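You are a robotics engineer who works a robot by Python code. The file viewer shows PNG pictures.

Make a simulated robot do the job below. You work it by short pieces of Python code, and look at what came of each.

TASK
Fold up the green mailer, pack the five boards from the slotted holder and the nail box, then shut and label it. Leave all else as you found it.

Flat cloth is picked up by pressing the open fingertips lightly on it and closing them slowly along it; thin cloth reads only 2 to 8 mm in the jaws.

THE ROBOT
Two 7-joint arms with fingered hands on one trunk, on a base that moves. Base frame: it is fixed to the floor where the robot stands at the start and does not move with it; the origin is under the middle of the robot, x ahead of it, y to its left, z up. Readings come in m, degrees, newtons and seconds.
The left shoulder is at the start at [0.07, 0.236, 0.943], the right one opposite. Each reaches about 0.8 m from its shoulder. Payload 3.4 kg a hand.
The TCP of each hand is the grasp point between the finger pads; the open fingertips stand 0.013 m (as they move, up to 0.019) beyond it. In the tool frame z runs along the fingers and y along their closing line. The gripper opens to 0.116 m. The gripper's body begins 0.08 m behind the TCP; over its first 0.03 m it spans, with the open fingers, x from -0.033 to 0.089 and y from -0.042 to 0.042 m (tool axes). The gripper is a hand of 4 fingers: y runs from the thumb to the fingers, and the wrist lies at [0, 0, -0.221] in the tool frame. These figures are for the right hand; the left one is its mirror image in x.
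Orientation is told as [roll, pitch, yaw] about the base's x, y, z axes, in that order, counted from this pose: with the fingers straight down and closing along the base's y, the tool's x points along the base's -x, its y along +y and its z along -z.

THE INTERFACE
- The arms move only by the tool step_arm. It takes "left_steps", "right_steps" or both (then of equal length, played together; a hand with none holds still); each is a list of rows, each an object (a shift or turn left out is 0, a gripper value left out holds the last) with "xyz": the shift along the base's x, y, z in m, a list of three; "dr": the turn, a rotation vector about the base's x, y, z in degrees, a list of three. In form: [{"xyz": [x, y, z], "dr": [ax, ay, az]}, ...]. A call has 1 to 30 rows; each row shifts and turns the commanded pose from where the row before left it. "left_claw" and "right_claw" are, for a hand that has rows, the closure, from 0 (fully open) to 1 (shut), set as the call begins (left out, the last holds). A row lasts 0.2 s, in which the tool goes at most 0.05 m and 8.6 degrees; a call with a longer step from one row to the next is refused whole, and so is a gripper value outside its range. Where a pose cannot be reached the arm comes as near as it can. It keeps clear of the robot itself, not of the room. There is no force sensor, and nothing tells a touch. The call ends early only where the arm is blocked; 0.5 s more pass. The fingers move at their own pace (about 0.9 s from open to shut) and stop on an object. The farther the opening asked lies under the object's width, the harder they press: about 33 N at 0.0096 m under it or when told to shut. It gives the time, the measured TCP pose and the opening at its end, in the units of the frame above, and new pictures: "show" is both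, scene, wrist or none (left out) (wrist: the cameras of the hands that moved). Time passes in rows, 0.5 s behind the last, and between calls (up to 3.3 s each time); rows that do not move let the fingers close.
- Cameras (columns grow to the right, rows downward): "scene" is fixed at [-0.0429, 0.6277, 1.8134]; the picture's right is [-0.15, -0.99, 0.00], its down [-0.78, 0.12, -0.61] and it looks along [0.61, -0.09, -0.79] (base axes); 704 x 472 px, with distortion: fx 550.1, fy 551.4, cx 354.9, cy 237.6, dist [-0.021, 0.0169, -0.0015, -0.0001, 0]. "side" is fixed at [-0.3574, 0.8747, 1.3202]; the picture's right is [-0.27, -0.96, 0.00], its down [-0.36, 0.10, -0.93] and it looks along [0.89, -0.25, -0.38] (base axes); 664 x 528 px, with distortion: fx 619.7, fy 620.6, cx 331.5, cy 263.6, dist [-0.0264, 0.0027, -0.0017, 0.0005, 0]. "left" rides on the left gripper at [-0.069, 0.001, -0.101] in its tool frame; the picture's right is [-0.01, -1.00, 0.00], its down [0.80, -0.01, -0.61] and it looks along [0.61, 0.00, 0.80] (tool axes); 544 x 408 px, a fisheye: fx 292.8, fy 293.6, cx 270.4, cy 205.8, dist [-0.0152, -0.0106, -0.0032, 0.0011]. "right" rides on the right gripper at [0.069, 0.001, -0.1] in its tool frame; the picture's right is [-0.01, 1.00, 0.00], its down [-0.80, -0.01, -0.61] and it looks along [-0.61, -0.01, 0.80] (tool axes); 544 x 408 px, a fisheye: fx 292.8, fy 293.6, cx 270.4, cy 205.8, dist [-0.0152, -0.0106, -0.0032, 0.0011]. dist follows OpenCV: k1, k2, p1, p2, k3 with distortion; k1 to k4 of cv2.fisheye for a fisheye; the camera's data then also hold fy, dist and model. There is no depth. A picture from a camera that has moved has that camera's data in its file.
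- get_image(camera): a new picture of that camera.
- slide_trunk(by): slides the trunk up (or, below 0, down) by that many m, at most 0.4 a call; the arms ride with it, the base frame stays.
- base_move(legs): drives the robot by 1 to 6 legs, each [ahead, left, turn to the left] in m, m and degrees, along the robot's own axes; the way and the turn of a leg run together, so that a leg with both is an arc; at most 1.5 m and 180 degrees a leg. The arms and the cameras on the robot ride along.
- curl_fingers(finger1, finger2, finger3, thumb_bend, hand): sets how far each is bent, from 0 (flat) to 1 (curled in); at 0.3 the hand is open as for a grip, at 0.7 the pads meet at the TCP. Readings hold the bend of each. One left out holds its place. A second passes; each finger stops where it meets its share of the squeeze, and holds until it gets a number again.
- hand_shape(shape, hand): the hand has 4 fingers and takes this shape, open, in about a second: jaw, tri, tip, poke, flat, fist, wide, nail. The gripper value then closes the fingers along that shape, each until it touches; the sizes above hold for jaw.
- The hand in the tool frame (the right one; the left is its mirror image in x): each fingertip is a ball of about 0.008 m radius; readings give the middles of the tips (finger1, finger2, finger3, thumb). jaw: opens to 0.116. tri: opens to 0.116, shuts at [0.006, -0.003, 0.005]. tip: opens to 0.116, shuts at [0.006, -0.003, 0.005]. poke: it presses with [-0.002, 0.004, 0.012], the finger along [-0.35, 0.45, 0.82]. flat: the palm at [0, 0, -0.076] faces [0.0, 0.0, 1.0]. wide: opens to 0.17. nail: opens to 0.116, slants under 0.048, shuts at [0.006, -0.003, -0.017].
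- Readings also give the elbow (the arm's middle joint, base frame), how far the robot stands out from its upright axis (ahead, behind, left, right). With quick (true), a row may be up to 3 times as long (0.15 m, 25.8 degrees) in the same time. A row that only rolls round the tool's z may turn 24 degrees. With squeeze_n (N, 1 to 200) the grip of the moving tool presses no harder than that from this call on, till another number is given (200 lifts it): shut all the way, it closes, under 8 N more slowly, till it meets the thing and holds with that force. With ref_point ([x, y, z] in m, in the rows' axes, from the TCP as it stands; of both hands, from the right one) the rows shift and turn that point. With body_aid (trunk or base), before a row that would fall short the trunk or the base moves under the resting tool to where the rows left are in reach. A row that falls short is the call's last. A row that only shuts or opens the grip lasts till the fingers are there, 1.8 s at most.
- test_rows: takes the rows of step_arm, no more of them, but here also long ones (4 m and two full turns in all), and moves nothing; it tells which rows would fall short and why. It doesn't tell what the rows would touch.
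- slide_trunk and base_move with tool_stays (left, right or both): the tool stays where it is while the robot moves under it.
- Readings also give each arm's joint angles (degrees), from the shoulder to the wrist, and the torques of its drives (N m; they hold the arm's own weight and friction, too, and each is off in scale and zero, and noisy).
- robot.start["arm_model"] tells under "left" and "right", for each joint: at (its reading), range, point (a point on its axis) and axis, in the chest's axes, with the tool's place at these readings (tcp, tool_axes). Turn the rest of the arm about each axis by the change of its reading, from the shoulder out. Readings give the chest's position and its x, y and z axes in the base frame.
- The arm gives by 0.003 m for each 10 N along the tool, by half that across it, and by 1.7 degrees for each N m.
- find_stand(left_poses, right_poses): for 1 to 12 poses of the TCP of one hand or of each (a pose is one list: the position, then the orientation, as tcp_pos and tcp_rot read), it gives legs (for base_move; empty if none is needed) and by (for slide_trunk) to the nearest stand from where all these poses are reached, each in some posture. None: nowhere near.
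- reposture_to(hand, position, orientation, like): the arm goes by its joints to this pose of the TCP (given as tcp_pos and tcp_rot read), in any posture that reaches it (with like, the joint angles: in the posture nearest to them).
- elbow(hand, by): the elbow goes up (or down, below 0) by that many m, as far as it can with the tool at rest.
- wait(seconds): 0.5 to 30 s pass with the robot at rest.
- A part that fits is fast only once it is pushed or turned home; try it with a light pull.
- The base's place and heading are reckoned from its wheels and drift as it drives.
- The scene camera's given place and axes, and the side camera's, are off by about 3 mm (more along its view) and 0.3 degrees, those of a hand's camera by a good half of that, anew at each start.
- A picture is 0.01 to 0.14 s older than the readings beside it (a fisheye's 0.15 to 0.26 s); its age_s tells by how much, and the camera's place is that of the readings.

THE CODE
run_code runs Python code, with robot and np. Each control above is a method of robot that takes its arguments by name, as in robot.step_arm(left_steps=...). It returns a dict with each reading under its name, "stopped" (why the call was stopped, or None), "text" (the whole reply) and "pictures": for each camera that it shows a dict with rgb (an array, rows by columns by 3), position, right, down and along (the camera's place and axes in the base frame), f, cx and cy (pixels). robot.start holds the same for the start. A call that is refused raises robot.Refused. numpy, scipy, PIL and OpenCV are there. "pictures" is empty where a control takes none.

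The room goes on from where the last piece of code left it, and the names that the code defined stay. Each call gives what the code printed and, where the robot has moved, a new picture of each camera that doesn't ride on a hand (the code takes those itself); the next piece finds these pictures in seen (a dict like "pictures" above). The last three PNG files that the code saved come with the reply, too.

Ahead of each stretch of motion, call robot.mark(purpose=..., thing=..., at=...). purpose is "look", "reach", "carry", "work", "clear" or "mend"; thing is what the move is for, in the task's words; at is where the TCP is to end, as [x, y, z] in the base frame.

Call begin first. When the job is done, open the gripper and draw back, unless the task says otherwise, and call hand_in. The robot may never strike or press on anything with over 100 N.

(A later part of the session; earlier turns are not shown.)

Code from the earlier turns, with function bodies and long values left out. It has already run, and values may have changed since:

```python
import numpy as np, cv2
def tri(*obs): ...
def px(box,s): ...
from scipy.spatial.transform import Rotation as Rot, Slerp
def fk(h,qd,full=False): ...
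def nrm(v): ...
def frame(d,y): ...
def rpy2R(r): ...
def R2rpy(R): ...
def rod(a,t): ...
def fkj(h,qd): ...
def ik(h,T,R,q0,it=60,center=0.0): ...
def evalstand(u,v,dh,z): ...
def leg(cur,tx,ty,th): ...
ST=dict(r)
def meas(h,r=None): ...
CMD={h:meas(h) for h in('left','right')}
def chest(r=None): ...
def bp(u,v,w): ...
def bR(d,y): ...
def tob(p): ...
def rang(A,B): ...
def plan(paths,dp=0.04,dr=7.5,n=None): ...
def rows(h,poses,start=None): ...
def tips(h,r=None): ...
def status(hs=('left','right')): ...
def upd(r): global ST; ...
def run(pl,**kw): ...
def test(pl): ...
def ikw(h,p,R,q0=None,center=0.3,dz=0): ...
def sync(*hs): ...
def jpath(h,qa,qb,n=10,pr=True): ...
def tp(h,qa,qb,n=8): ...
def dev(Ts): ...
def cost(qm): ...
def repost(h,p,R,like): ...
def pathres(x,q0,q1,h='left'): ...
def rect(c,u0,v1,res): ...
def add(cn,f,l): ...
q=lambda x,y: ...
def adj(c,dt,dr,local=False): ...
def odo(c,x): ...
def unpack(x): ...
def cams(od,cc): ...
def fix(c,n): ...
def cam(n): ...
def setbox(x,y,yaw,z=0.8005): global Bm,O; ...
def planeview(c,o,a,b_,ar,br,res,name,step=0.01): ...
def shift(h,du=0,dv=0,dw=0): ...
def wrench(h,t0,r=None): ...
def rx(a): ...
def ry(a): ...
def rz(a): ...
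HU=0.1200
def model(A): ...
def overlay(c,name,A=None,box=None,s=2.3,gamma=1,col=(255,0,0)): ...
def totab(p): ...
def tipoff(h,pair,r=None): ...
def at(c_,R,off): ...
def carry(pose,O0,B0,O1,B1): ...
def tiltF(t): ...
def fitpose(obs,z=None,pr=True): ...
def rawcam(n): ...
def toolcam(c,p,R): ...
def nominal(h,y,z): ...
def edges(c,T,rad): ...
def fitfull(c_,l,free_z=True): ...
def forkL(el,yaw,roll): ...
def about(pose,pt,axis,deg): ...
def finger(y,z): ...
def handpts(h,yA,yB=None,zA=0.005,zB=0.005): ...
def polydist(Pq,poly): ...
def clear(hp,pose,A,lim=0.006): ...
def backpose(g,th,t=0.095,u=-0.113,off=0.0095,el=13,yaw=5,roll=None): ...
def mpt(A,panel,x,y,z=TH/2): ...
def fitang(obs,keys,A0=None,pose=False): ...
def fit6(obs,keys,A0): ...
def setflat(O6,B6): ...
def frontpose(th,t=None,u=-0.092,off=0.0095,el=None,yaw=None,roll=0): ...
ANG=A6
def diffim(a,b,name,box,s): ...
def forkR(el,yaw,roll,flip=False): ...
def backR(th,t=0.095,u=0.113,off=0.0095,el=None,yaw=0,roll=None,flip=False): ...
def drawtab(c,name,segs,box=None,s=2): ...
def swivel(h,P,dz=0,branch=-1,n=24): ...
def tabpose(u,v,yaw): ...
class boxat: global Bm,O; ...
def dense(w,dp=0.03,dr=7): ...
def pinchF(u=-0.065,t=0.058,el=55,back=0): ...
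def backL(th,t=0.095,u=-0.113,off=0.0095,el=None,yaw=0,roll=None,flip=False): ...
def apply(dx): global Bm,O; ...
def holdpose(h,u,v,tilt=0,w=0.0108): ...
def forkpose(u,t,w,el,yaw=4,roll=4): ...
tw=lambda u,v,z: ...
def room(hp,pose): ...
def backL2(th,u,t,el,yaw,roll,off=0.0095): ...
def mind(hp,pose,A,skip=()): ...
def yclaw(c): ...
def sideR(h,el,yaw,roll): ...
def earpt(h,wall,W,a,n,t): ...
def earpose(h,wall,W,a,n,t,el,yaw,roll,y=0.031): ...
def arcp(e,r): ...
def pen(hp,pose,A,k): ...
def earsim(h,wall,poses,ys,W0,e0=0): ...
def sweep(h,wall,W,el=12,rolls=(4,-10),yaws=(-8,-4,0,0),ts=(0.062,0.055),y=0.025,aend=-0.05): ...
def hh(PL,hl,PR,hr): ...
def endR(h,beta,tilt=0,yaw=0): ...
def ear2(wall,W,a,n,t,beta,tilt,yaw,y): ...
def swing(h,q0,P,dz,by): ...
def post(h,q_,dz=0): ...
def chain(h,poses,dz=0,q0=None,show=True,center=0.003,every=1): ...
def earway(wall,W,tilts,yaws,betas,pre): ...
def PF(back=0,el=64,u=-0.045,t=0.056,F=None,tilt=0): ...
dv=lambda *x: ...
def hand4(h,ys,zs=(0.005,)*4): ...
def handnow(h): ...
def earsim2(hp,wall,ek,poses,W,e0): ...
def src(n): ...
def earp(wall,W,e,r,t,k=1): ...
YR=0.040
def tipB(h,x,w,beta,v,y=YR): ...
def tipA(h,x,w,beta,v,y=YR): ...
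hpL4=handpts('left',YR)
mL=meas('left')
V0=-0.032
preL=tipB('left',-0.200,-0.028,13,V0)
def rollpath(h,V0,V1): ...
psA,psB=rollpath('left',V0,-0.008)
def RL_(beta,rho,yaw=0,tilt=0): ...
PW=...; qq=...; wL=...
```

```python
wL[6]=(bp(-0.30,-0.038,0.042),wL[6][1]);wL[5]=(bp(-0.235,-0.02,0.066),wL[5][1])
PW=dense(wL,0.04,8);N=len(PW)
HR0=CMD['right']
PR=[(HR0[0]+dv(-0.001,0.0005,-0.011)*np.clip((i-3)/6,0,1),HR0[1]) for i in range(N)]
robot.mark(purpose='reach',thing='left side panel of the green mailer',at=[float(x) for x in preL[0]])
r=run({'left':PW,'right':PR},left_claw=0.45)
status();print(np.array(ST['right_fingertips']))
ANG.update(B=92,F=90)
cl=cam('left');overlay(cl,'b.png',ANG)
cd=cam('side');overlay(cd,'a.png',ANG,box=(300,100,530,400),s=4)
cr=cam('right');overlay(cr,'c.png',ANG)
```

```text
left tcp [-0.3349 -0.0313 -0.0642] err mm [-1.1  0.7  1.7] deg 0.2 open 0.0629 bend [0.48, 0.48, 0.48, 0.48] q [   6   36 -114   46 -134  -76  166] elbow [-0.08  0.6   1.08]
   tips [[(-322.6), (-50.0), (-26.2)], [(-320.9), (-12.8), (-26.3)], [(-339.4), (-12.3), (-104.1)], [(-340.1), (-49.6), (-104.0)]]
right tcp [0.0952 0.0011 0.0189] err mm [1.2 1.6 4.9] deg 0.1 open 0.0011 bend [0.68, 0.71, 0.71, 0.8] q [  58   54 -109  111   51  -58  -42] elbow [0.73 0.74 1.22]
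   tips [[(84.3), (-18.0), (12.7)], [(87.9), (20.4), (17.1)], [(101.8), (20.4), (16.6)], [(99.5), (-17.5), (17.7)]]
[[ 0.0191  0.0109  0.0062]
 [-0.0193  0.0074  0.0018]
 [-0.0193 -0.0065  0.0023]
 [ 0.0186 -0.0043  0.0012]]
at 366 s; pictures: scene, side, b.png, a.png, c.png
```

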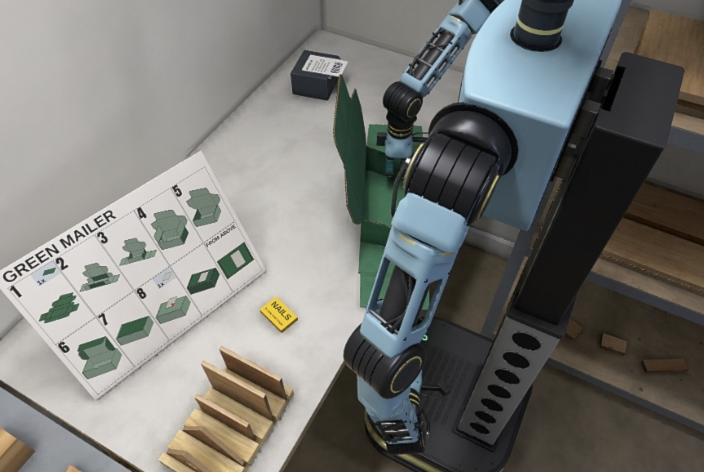

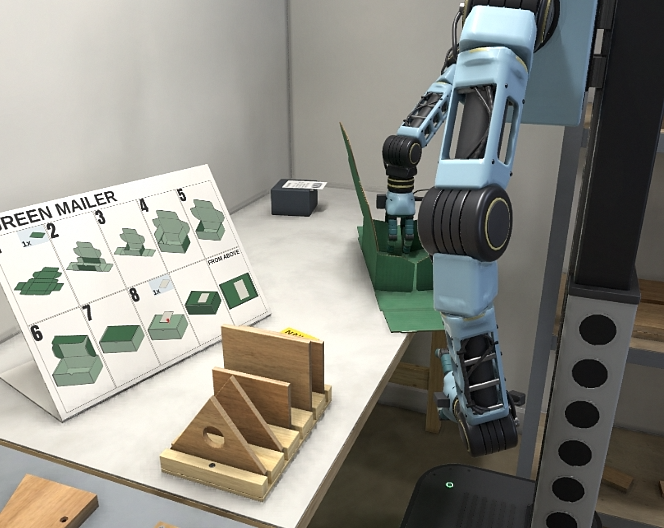

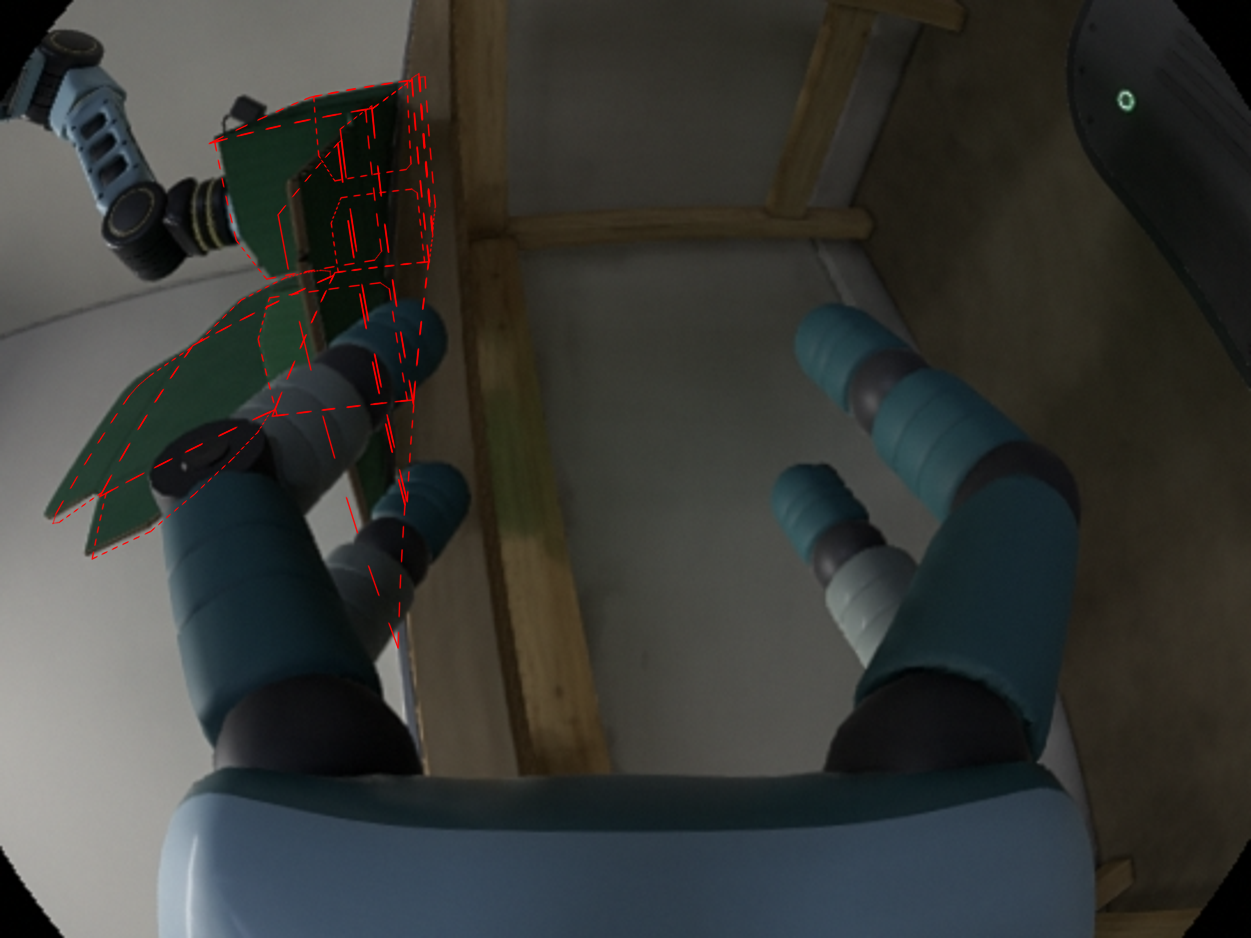

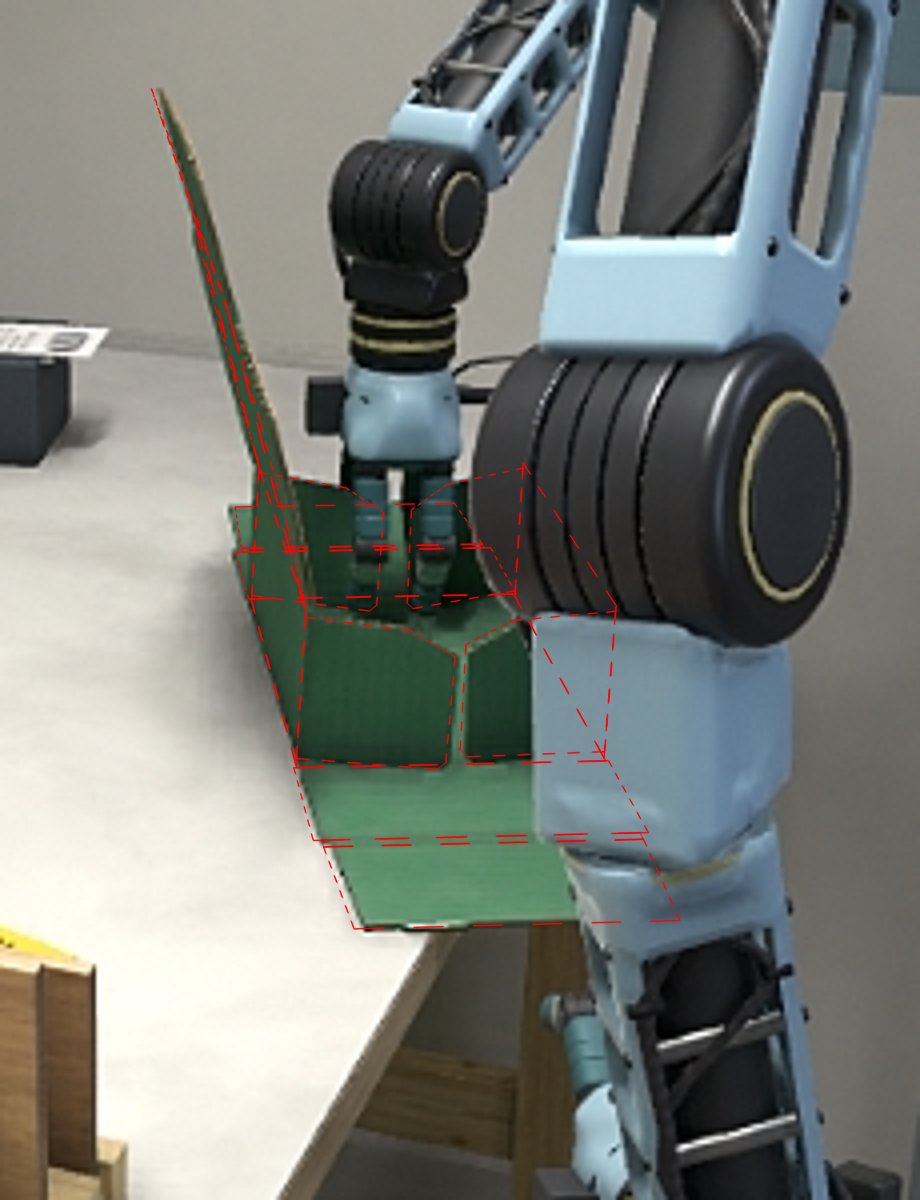

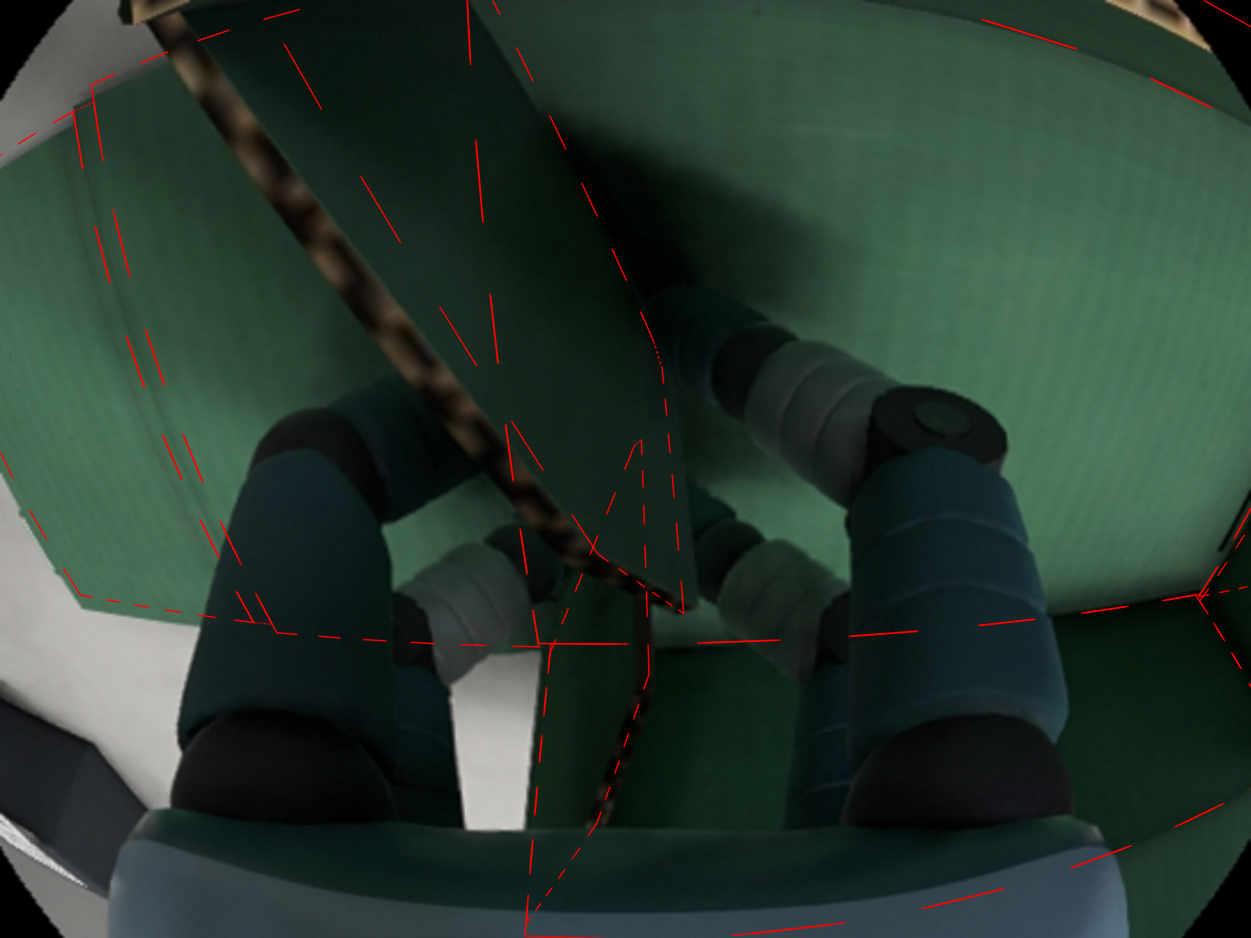

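```python
sync('left')
PW=plan({'left':psA},dp=0.026,dr=6)['left'];N=len(PW);print(N)
HR1=CMD['right']
PR=[(HR1[0]+dv(0,0,0.0067)*np.clip((i-(N-4))/3,0,1),HR1[1]) for i in range(N)]
robot.mark(purpose='work',thing='left outer wall of the green mailer',at=[float(x) for x in PW[-1][0]])
r=run({'left':PW,'right':PR})
status();print(np.array(ST['right_fingertips']))
ANG.update(B=89.5,F=87,oL=90,sL=27,iL=27,eFL=90,eBL=90)
cl=cam('left');overlay(cl,'b.png',ANG)
cd=cam('side');overlay(cd,'a.png',ANG,box=(300,100,530,400),s=4)
cs=cam('scene');overlay(cs,'c.png',ANG,box=(280,60,480,330),s=4)
```

```text
15
left tcp [-0.1073 -0.0079  0.0893] err mm [1.  0.1 1.7] deg 0.1 open 0.0644 bend [0.47, 0.47, 0.48, 0.48] q [  34   45 -108  123  -25  -34   60] elbow [-0.12  0.7   1.14]
   tips [[(-78.5), (-26.4), (118.7)], [(-78.2), (11.3), (118.3)], [(-128.3), (11.1), (55.1)], [(-128.9), (-26.2), (55.5)]]
right tcp [0.0965 0.0009 0.019 ] err mm [ 2.5  1.4 -1.7] deg 0.1 open 0.0016 bend [0.68, 0.71, 0.71, 0.69] q [  58   54 -109  111   51  -58  -42] elbow [0.73 0.74 1.22]
   tips [[(85.6), (-18.2), (12.8)], [(89.1), (20.2), (17.2)], [(104.9), (20.0), (16.9)], [(101.6), (-17.4), (17.6)]]
[[ 0.0191  0.0109  0.0062]
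 [-0.0193  0.0074  0.0018]
 [-0.0191 -0.0084  0.0021]
 [ 0.0183 -0.0051  0.0014]]
at 370 s; pictures: scene, side, b.png, a.png, c.png
```

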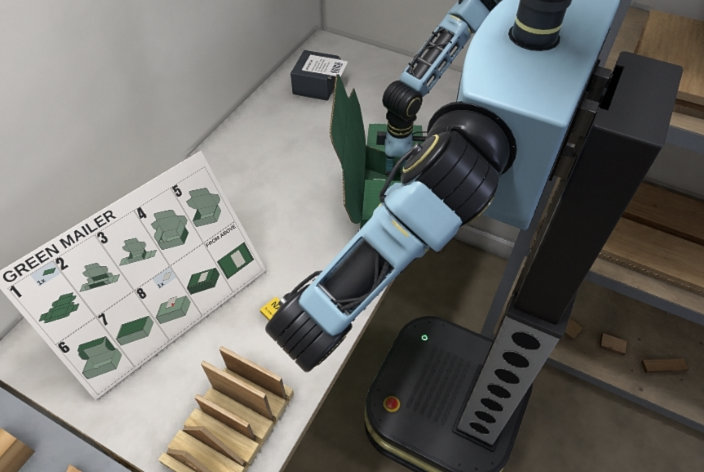

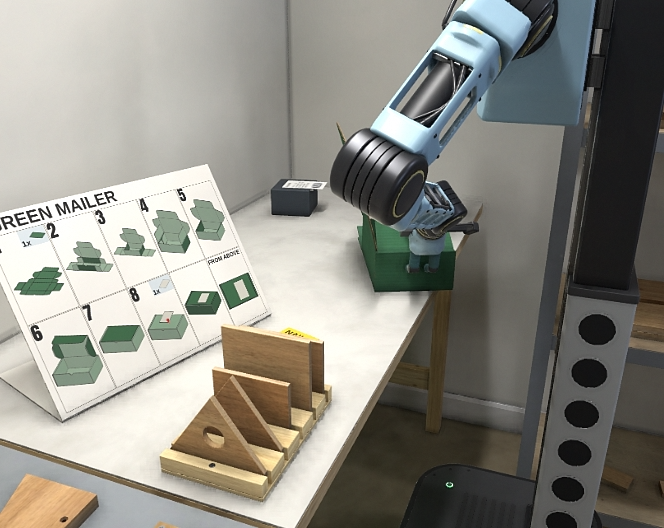

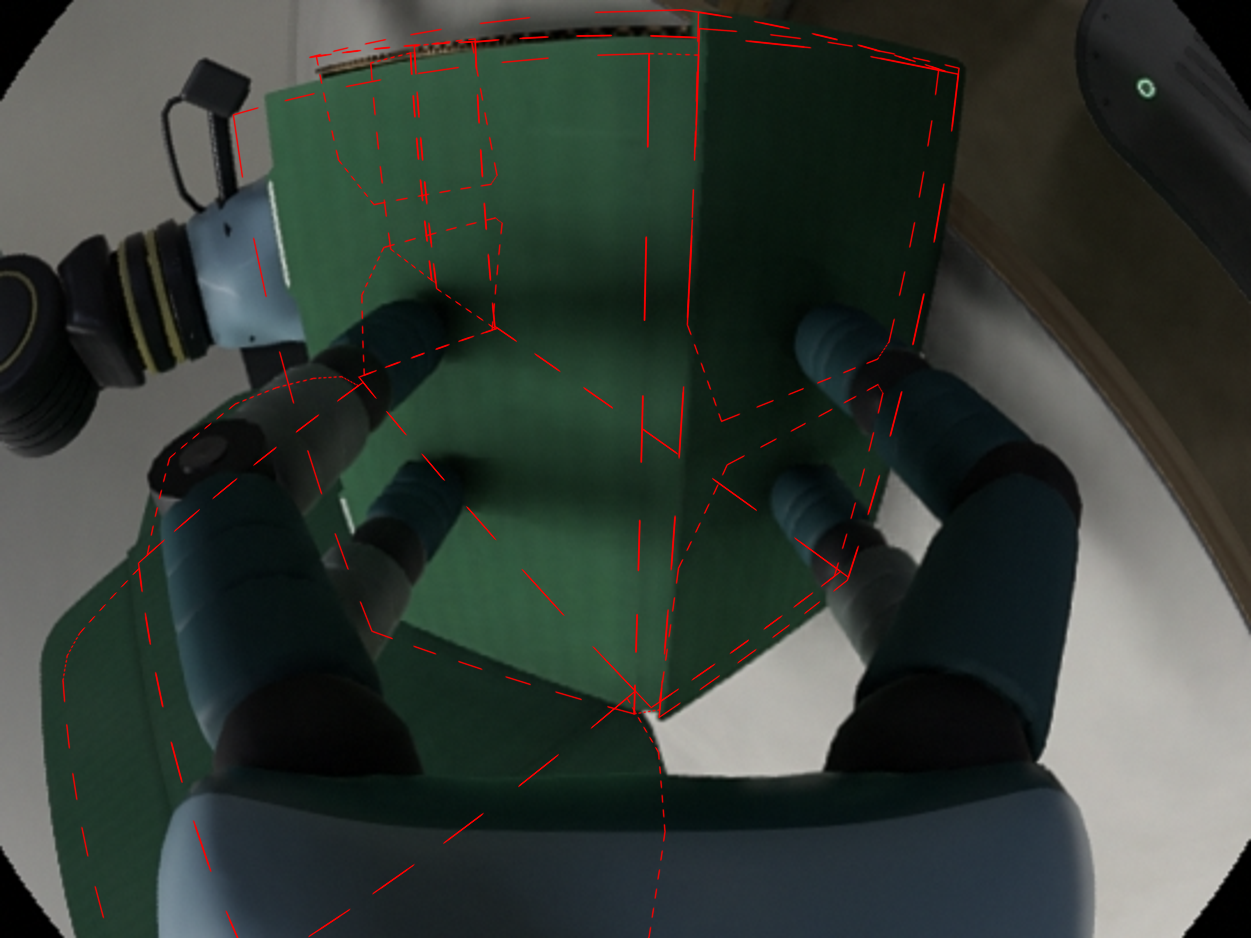

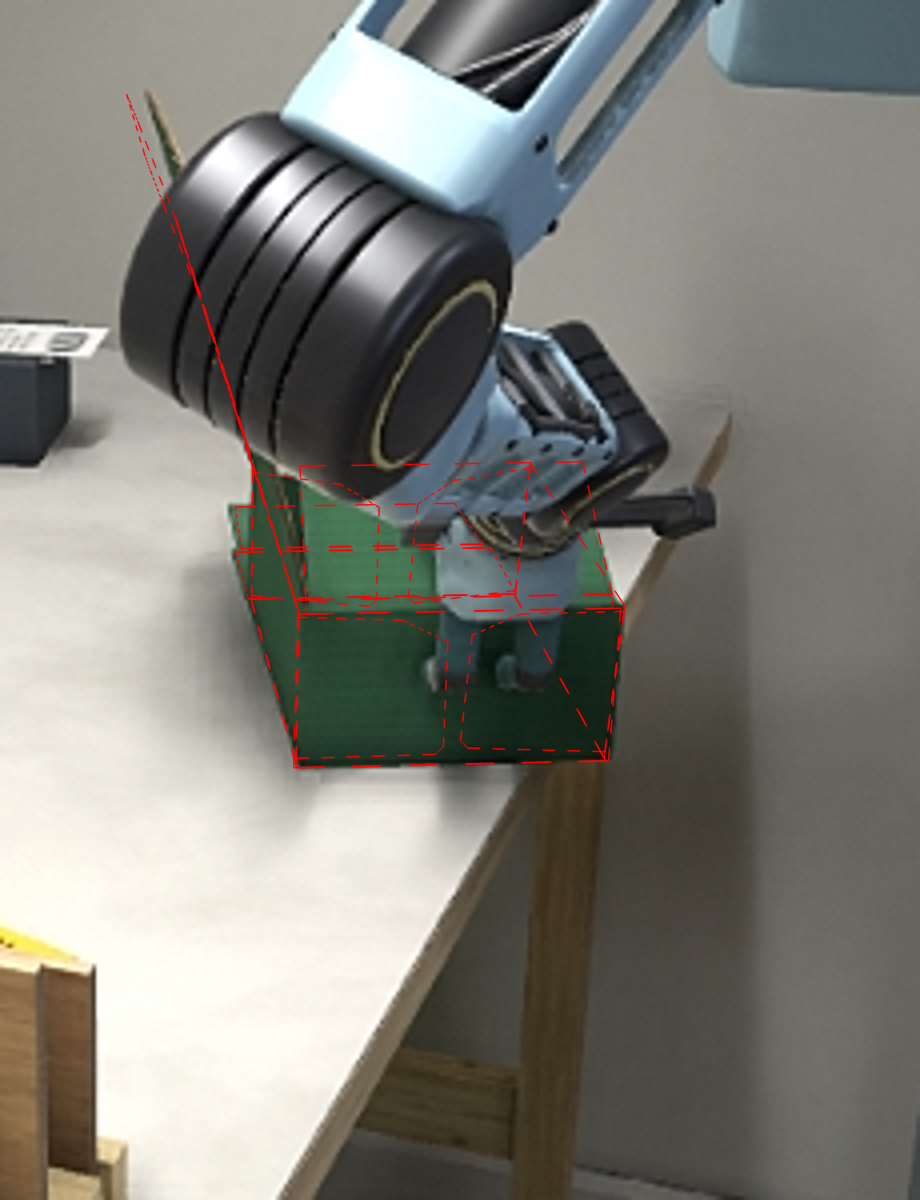

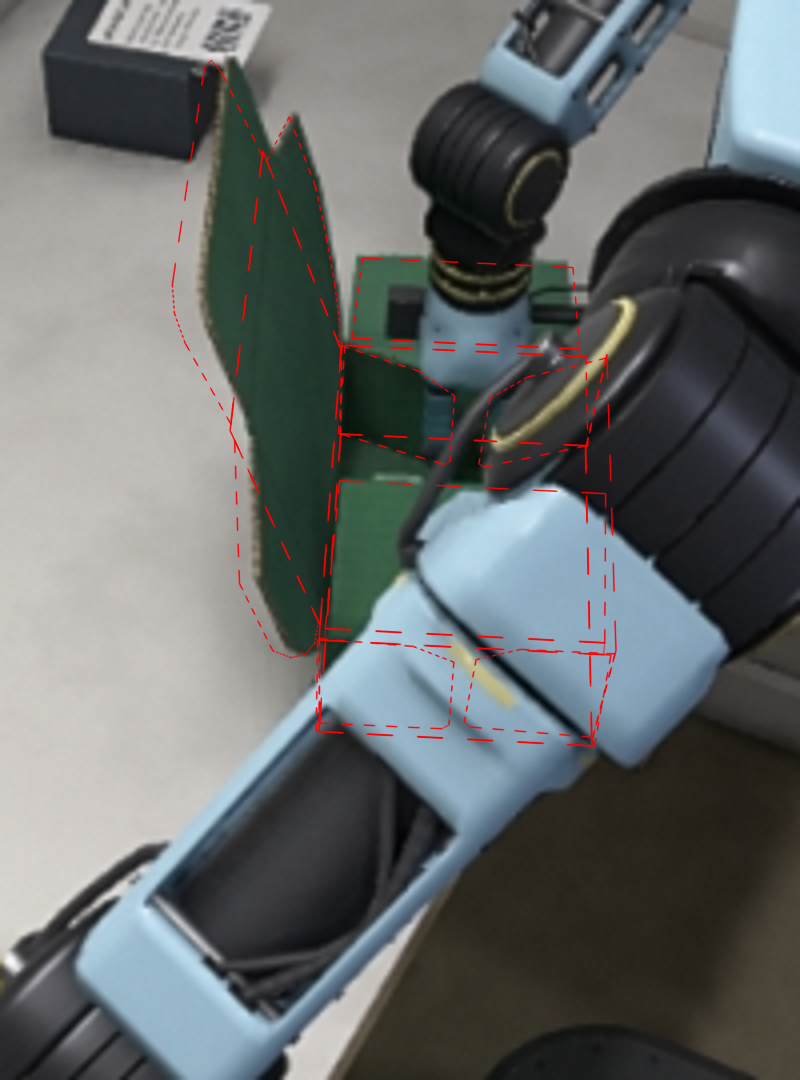

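```python
HR2=CMD['right']
PW=[tipA('left',-0.0095,0.052,b,-0.008) for b in (42,46,50,53)]
PR=[(HR2[0]+dv(0,0,0.0045)*f,HR2[1]) for f in (0.6,1,1,1)]
robot.mark(purpose='work',thing='left inner wall of the green mailer',at=[float(x) for x in PW[-1][0]])
r=run({'left':PW,'right':PR})
status();print(np.array(ST['right_fingertips']))
ANG.update(sL=41,iL=41)
cl=cam('left');overlay(cl,'b.png',ANG)
cd=cam('side');overlay(cd,'a.png',ANG,box=(300,100,530,340),s=4)
cr=cam('right');overlay(cr,'c.png',ANG)
```

```text
left tcp [-0.0985 -0.0069  0.0807] err mm [2.  1.1 0.6] deg 0.1 open 0.0626 bend [0.48, 0.49, 0.48, 0.48] q [  44   35 -112  124    3  -51   50] elbow [-0.08  0.75  1.15]
   tips [[(-65.5), (-25.7), (100.8)], [(-64.1), (11.5), (100.5)], [(-127.7), (12.0), (53.1)], [(-128.1), (-25.3), (53.7)]]
right tcp [0.0955 0.0005 0.0239] err mm [ 1.5  1.  -1.3] deg 0.1 open 0.001 bend [0.68, 0.71, 0.71, 0.69] q [  58   55 -109  112   51  -59  -42] elbow [0.73 0.74 1.22]
   tips [[(84.5), (-18.6), (17.7)], [(88.1), (19.8), (22.1)], [(103.9), (19.6), (21.8)], [(100.5), (-17.8), (22.5)]]
[[ 0.0191  0.0109  0.0062]
 [-0.0193  0.0074  0.0018]
 [-0.0191 -0.0084  0.0021]
 [ 0.0183 -0.0051  0.0014]]
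at 371 s; pictures: scene, side, b.png, a.png, c.png
```

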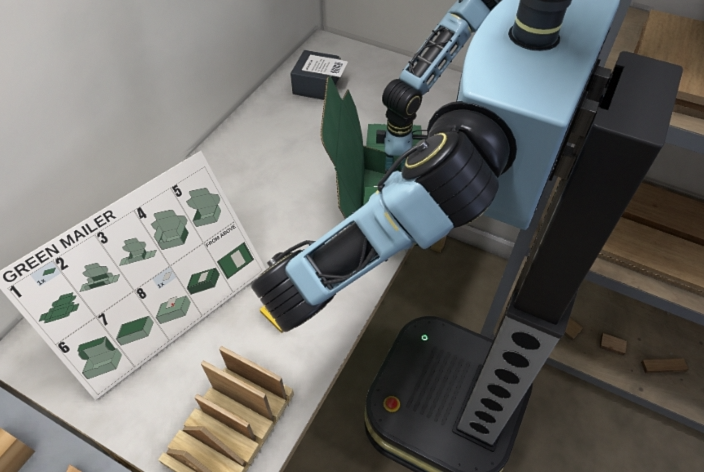

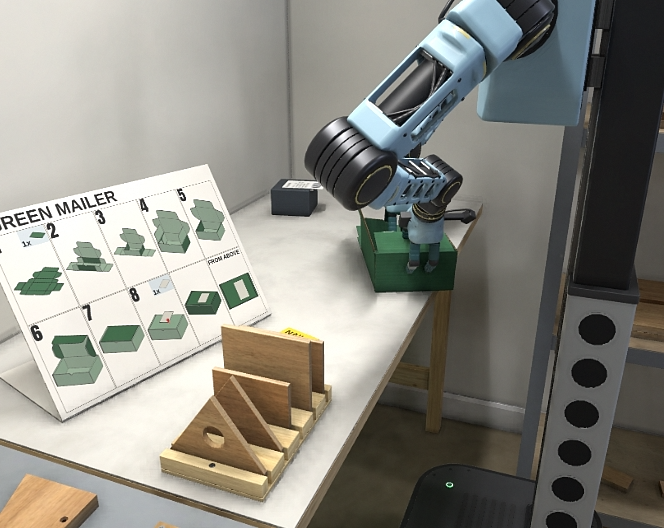

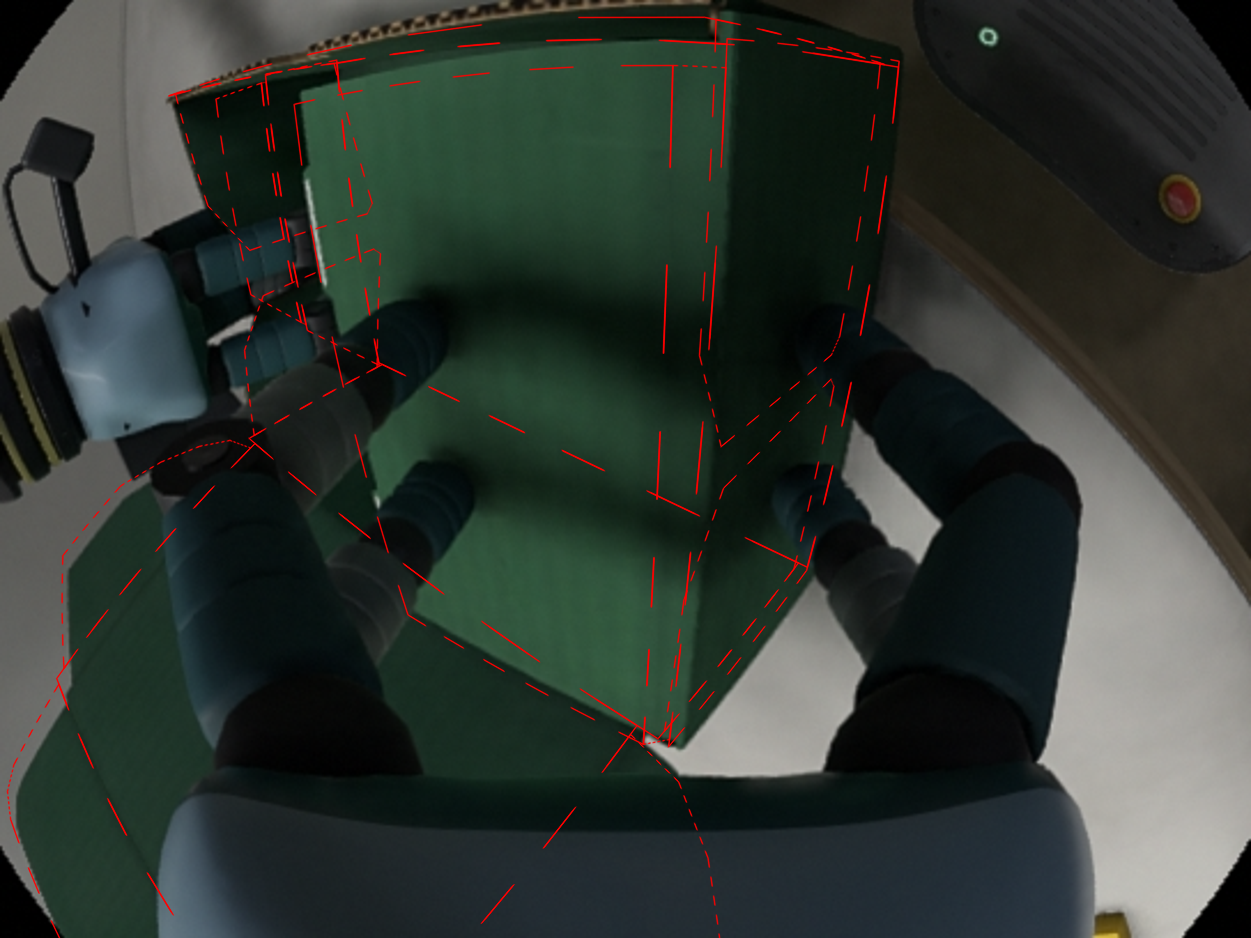

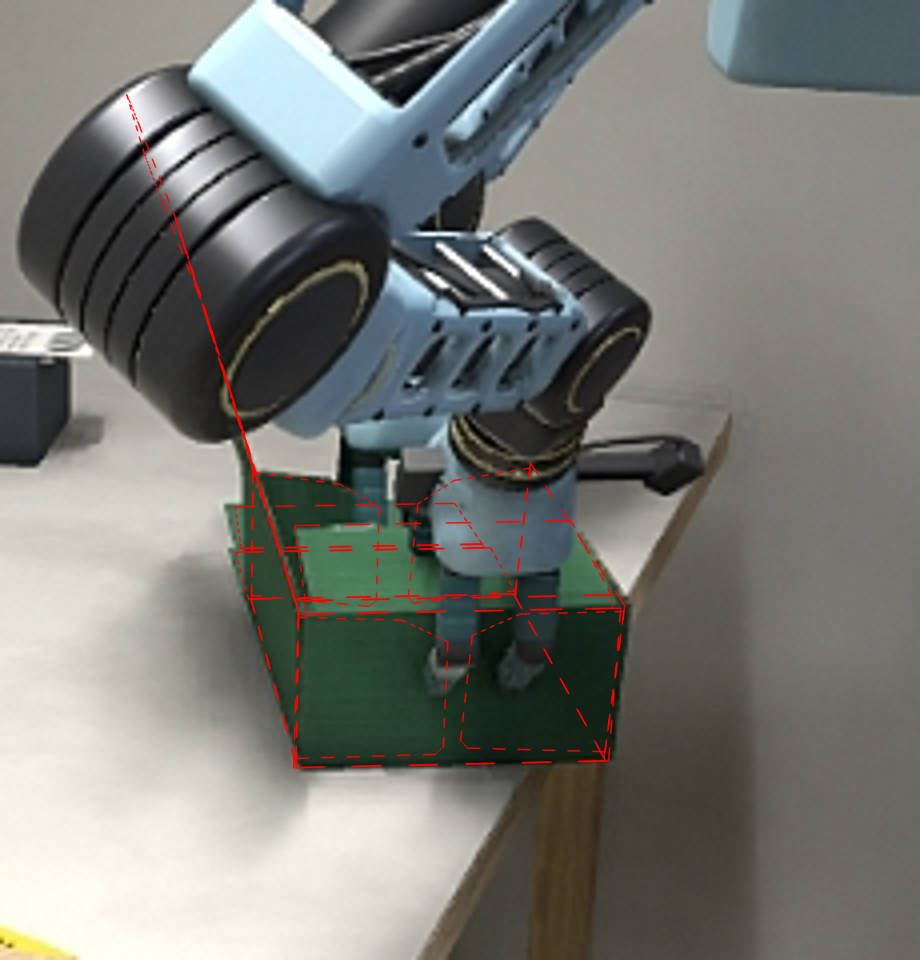

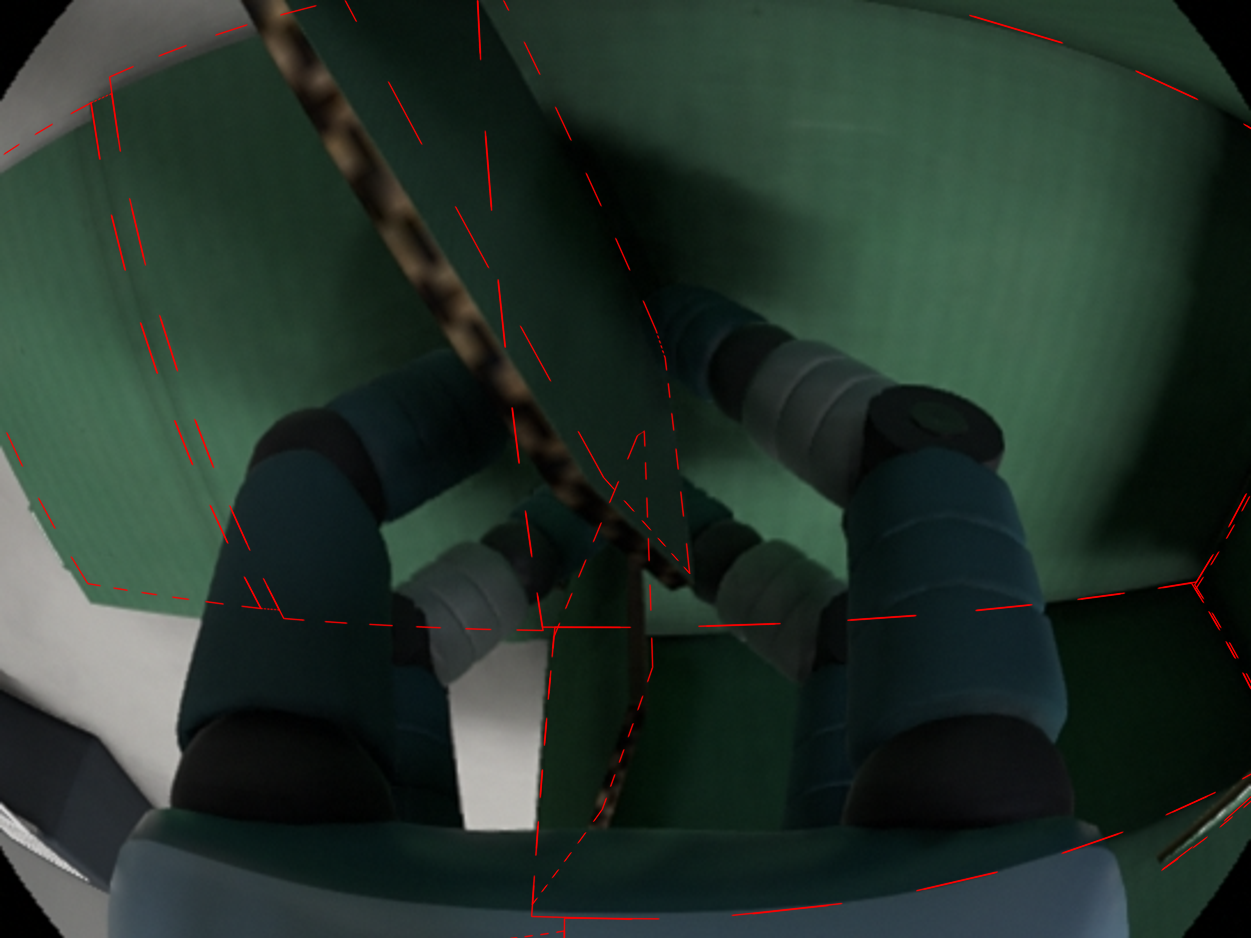

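```python
PW=[tipA('left',-0.0105,w_,b,-0.008) for b,w_ in ((58,.052),(63,.052),(69,.052),(76,.052),(83,.052),(90,.051))]
robot.mark(purpose='work',thing='left inner wall of the green mailer',at=[float(x) for x in PW[-1][0]])
r=run({'left':PW})
status();print(np.array(ST['right_fingertips']))
ANG.update(sL=64,iL=64)
cl=cam('left');overlay(cl,'b.png',ANG,gamma=0.7)
cd=cam('side');overlay(cd,'a.png',ANG,box=(300,100,530,340),s=4)
```

```text
left tcp [-0.089  -0.0059  0.0552] err mm [ 1.5  2.1 -0.8] deg 0.5 open 0.0643 bend [0.48, 0.48, 0.48, 0.48] q [  52    8 -106  102   48  -81   37] elbow [0.04 0.8  1.15]
   tips [[(-49.6), (-24.7), (49.4)], [(-48.5), (13.5), (49.8)], [(-130.5), (12.9), (51.4)], [(-128.9), (-24.3), (51.6)]]
right tcp [0.0958 0.0005 0.0242] err mm [ 1.8  1.  -1. ] deg 0.2 open 0.001 bend [0.68, 0.71, 0.71, 0.69] q [  58   55 -109  112   51  -59  -42] elbow [0.73 0.74 1.22]
   tips [[(86.0), (-17.7), (18.8)], [(88.4), (19.8), (22.4)], [(104.2), (19.6), (22.1)], [(100.9), (-17.8), (22.8)]]
[[ 0.0182  0.0097  0.0054]
 [-0.0193  0.0074  0.0018]
 [-0.0191 -0.0084  0.0021]
 [ 0.0183 -0.0051  0.0014]]
at 373 s; pictures: scene, side, b.png, a.png
```

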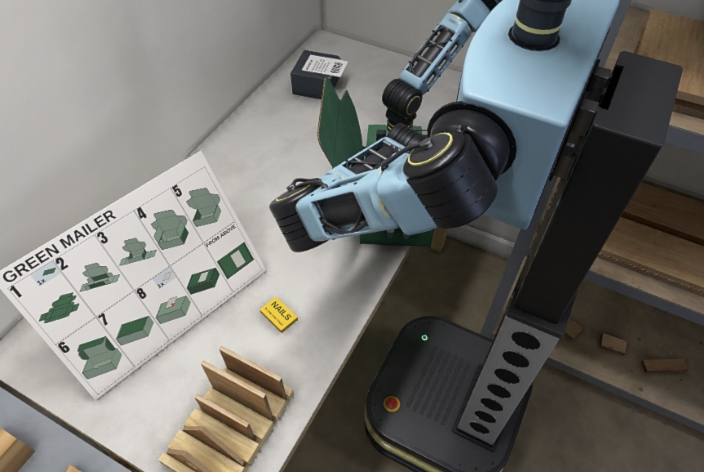

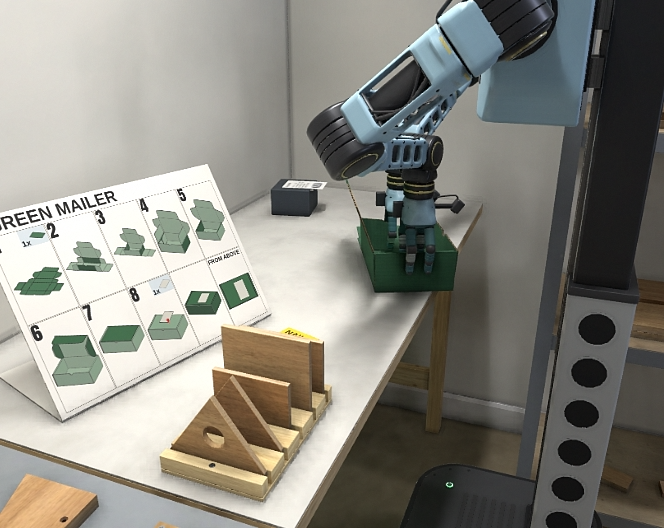

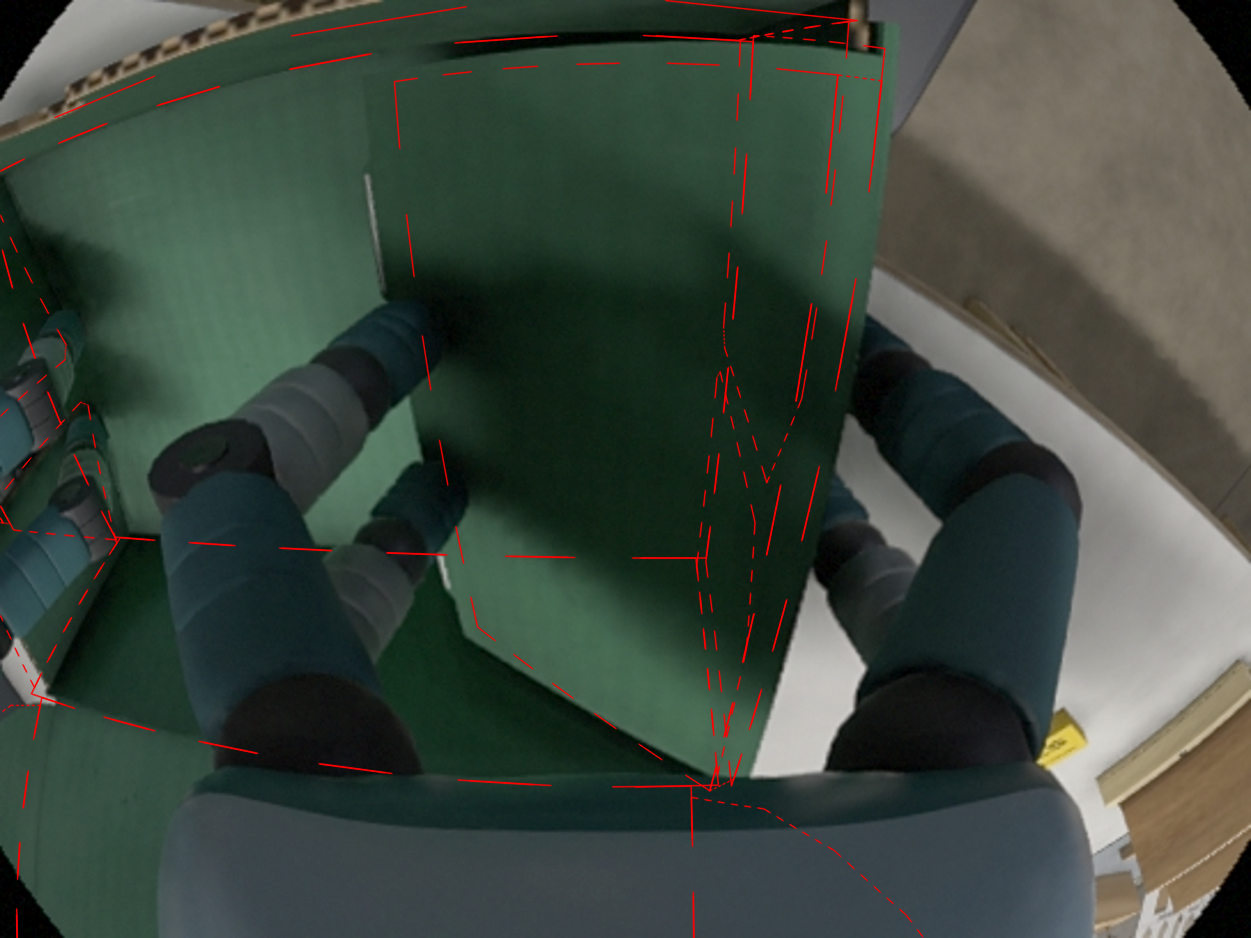

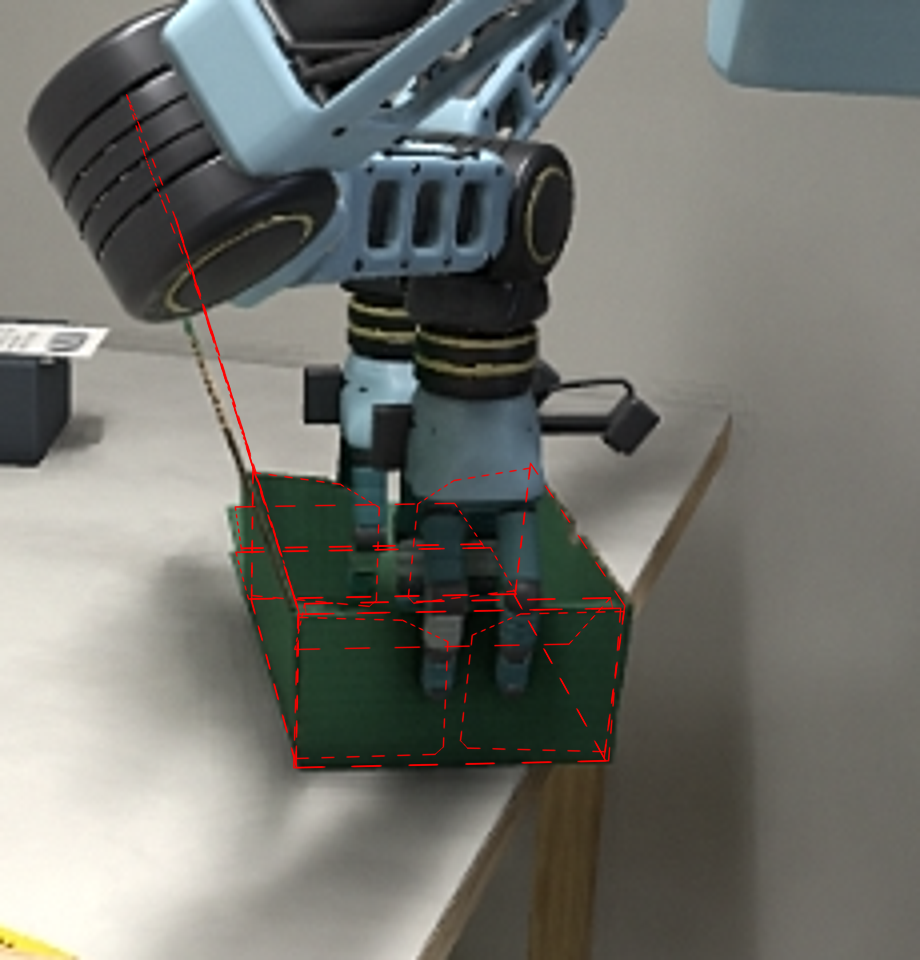

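```python
RVL=endR('left',90)
PW=[(bp(u_,-0.008,w_),RVL) for u_,w_ in ((-0.097,0.050),(-0.104,0.045),(-0.111,0.041),(-0.1165,0.038),(-0.1178,0.038),(-0.1178,0.038))]
robot.mark(purpose='work',thing='left inner wall of the green mailer',at=[float(x) for x in PW[-1][0]])
r=run({'left':PW},left_claw=1.0,squeeze_n=10)
status();print(np.array(ST['left_fingertips']));print(r['text'][:300])
ANG.update(sL=90,iL=88)
cl=cam('left');overlay(cl,'b.png',False,gamma=0.7)
cd=cam('side');overlay(cd,'a.png',ANG,box=(300,100,530,340),s=4)
cr=cam('right');overlay(cr,'c.png',False,gamma=0.6)
```

```text
left tcp [-0.1173 -0.0073  0.0372] err mm [ 0.5  0.7 -0.8] deg 0.5 open 0.0275 bend [0.63, 0.63, 0.63, 0.61] q [  52   12 -110  104   46  -78   39] elbow [0.02 0.8  1.15]
   tips [[(-97.8), (-26.0), (33.5)], [(-98.4), (12.2), (33.5)], [(-135.6), (12.6), (34.2)], [(-136.1), (-26.2), (34.4)]]
right tcp [0.0967 0.0019 0.0251] err mm [ 2.7  2.4 -0.1] deg 0.2 open 0.001 bend [0.68, 0.71, 0.71, 0.8] q [  58   55 -109  112   51  -59  -42] elbow [0.73 0.74 1.22]
   tips [[(85.8), (-16.8), (19.7)], [(89.4), (21.2), (23.3)], [(103.7), (20.7), (21.9)], [(100.3), (-16.1), (23.9)]]
[[-0.0188  0.0194  0.0035]
 [ 0.0194  0.019   0.0036]
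 [ 0.0199 -0.0182  0.0032]
 [-0.0189 -0.0189  0.0029]]
time: 374.7
left_tcp_pos: [0.7031, 0.3992, 0.8377]
left_tcp_rot: [-0.4, 0.2, -103.4]
left_opening: 0.0275
left_shape: jaw
left_bend: [0.63, 0.63, 0.63, 0.61]
left_fingertips: [[-0.0188, 0.0194, 0.0035], [0.0194, 0.019, 0.0036], [0.0199, -0.0182, 0.0032], [-0.0189, -0.0189, 0.0029]]
left_joint angles
at 375 s; pictures: scene, side, b.png, a.png, c.png
```

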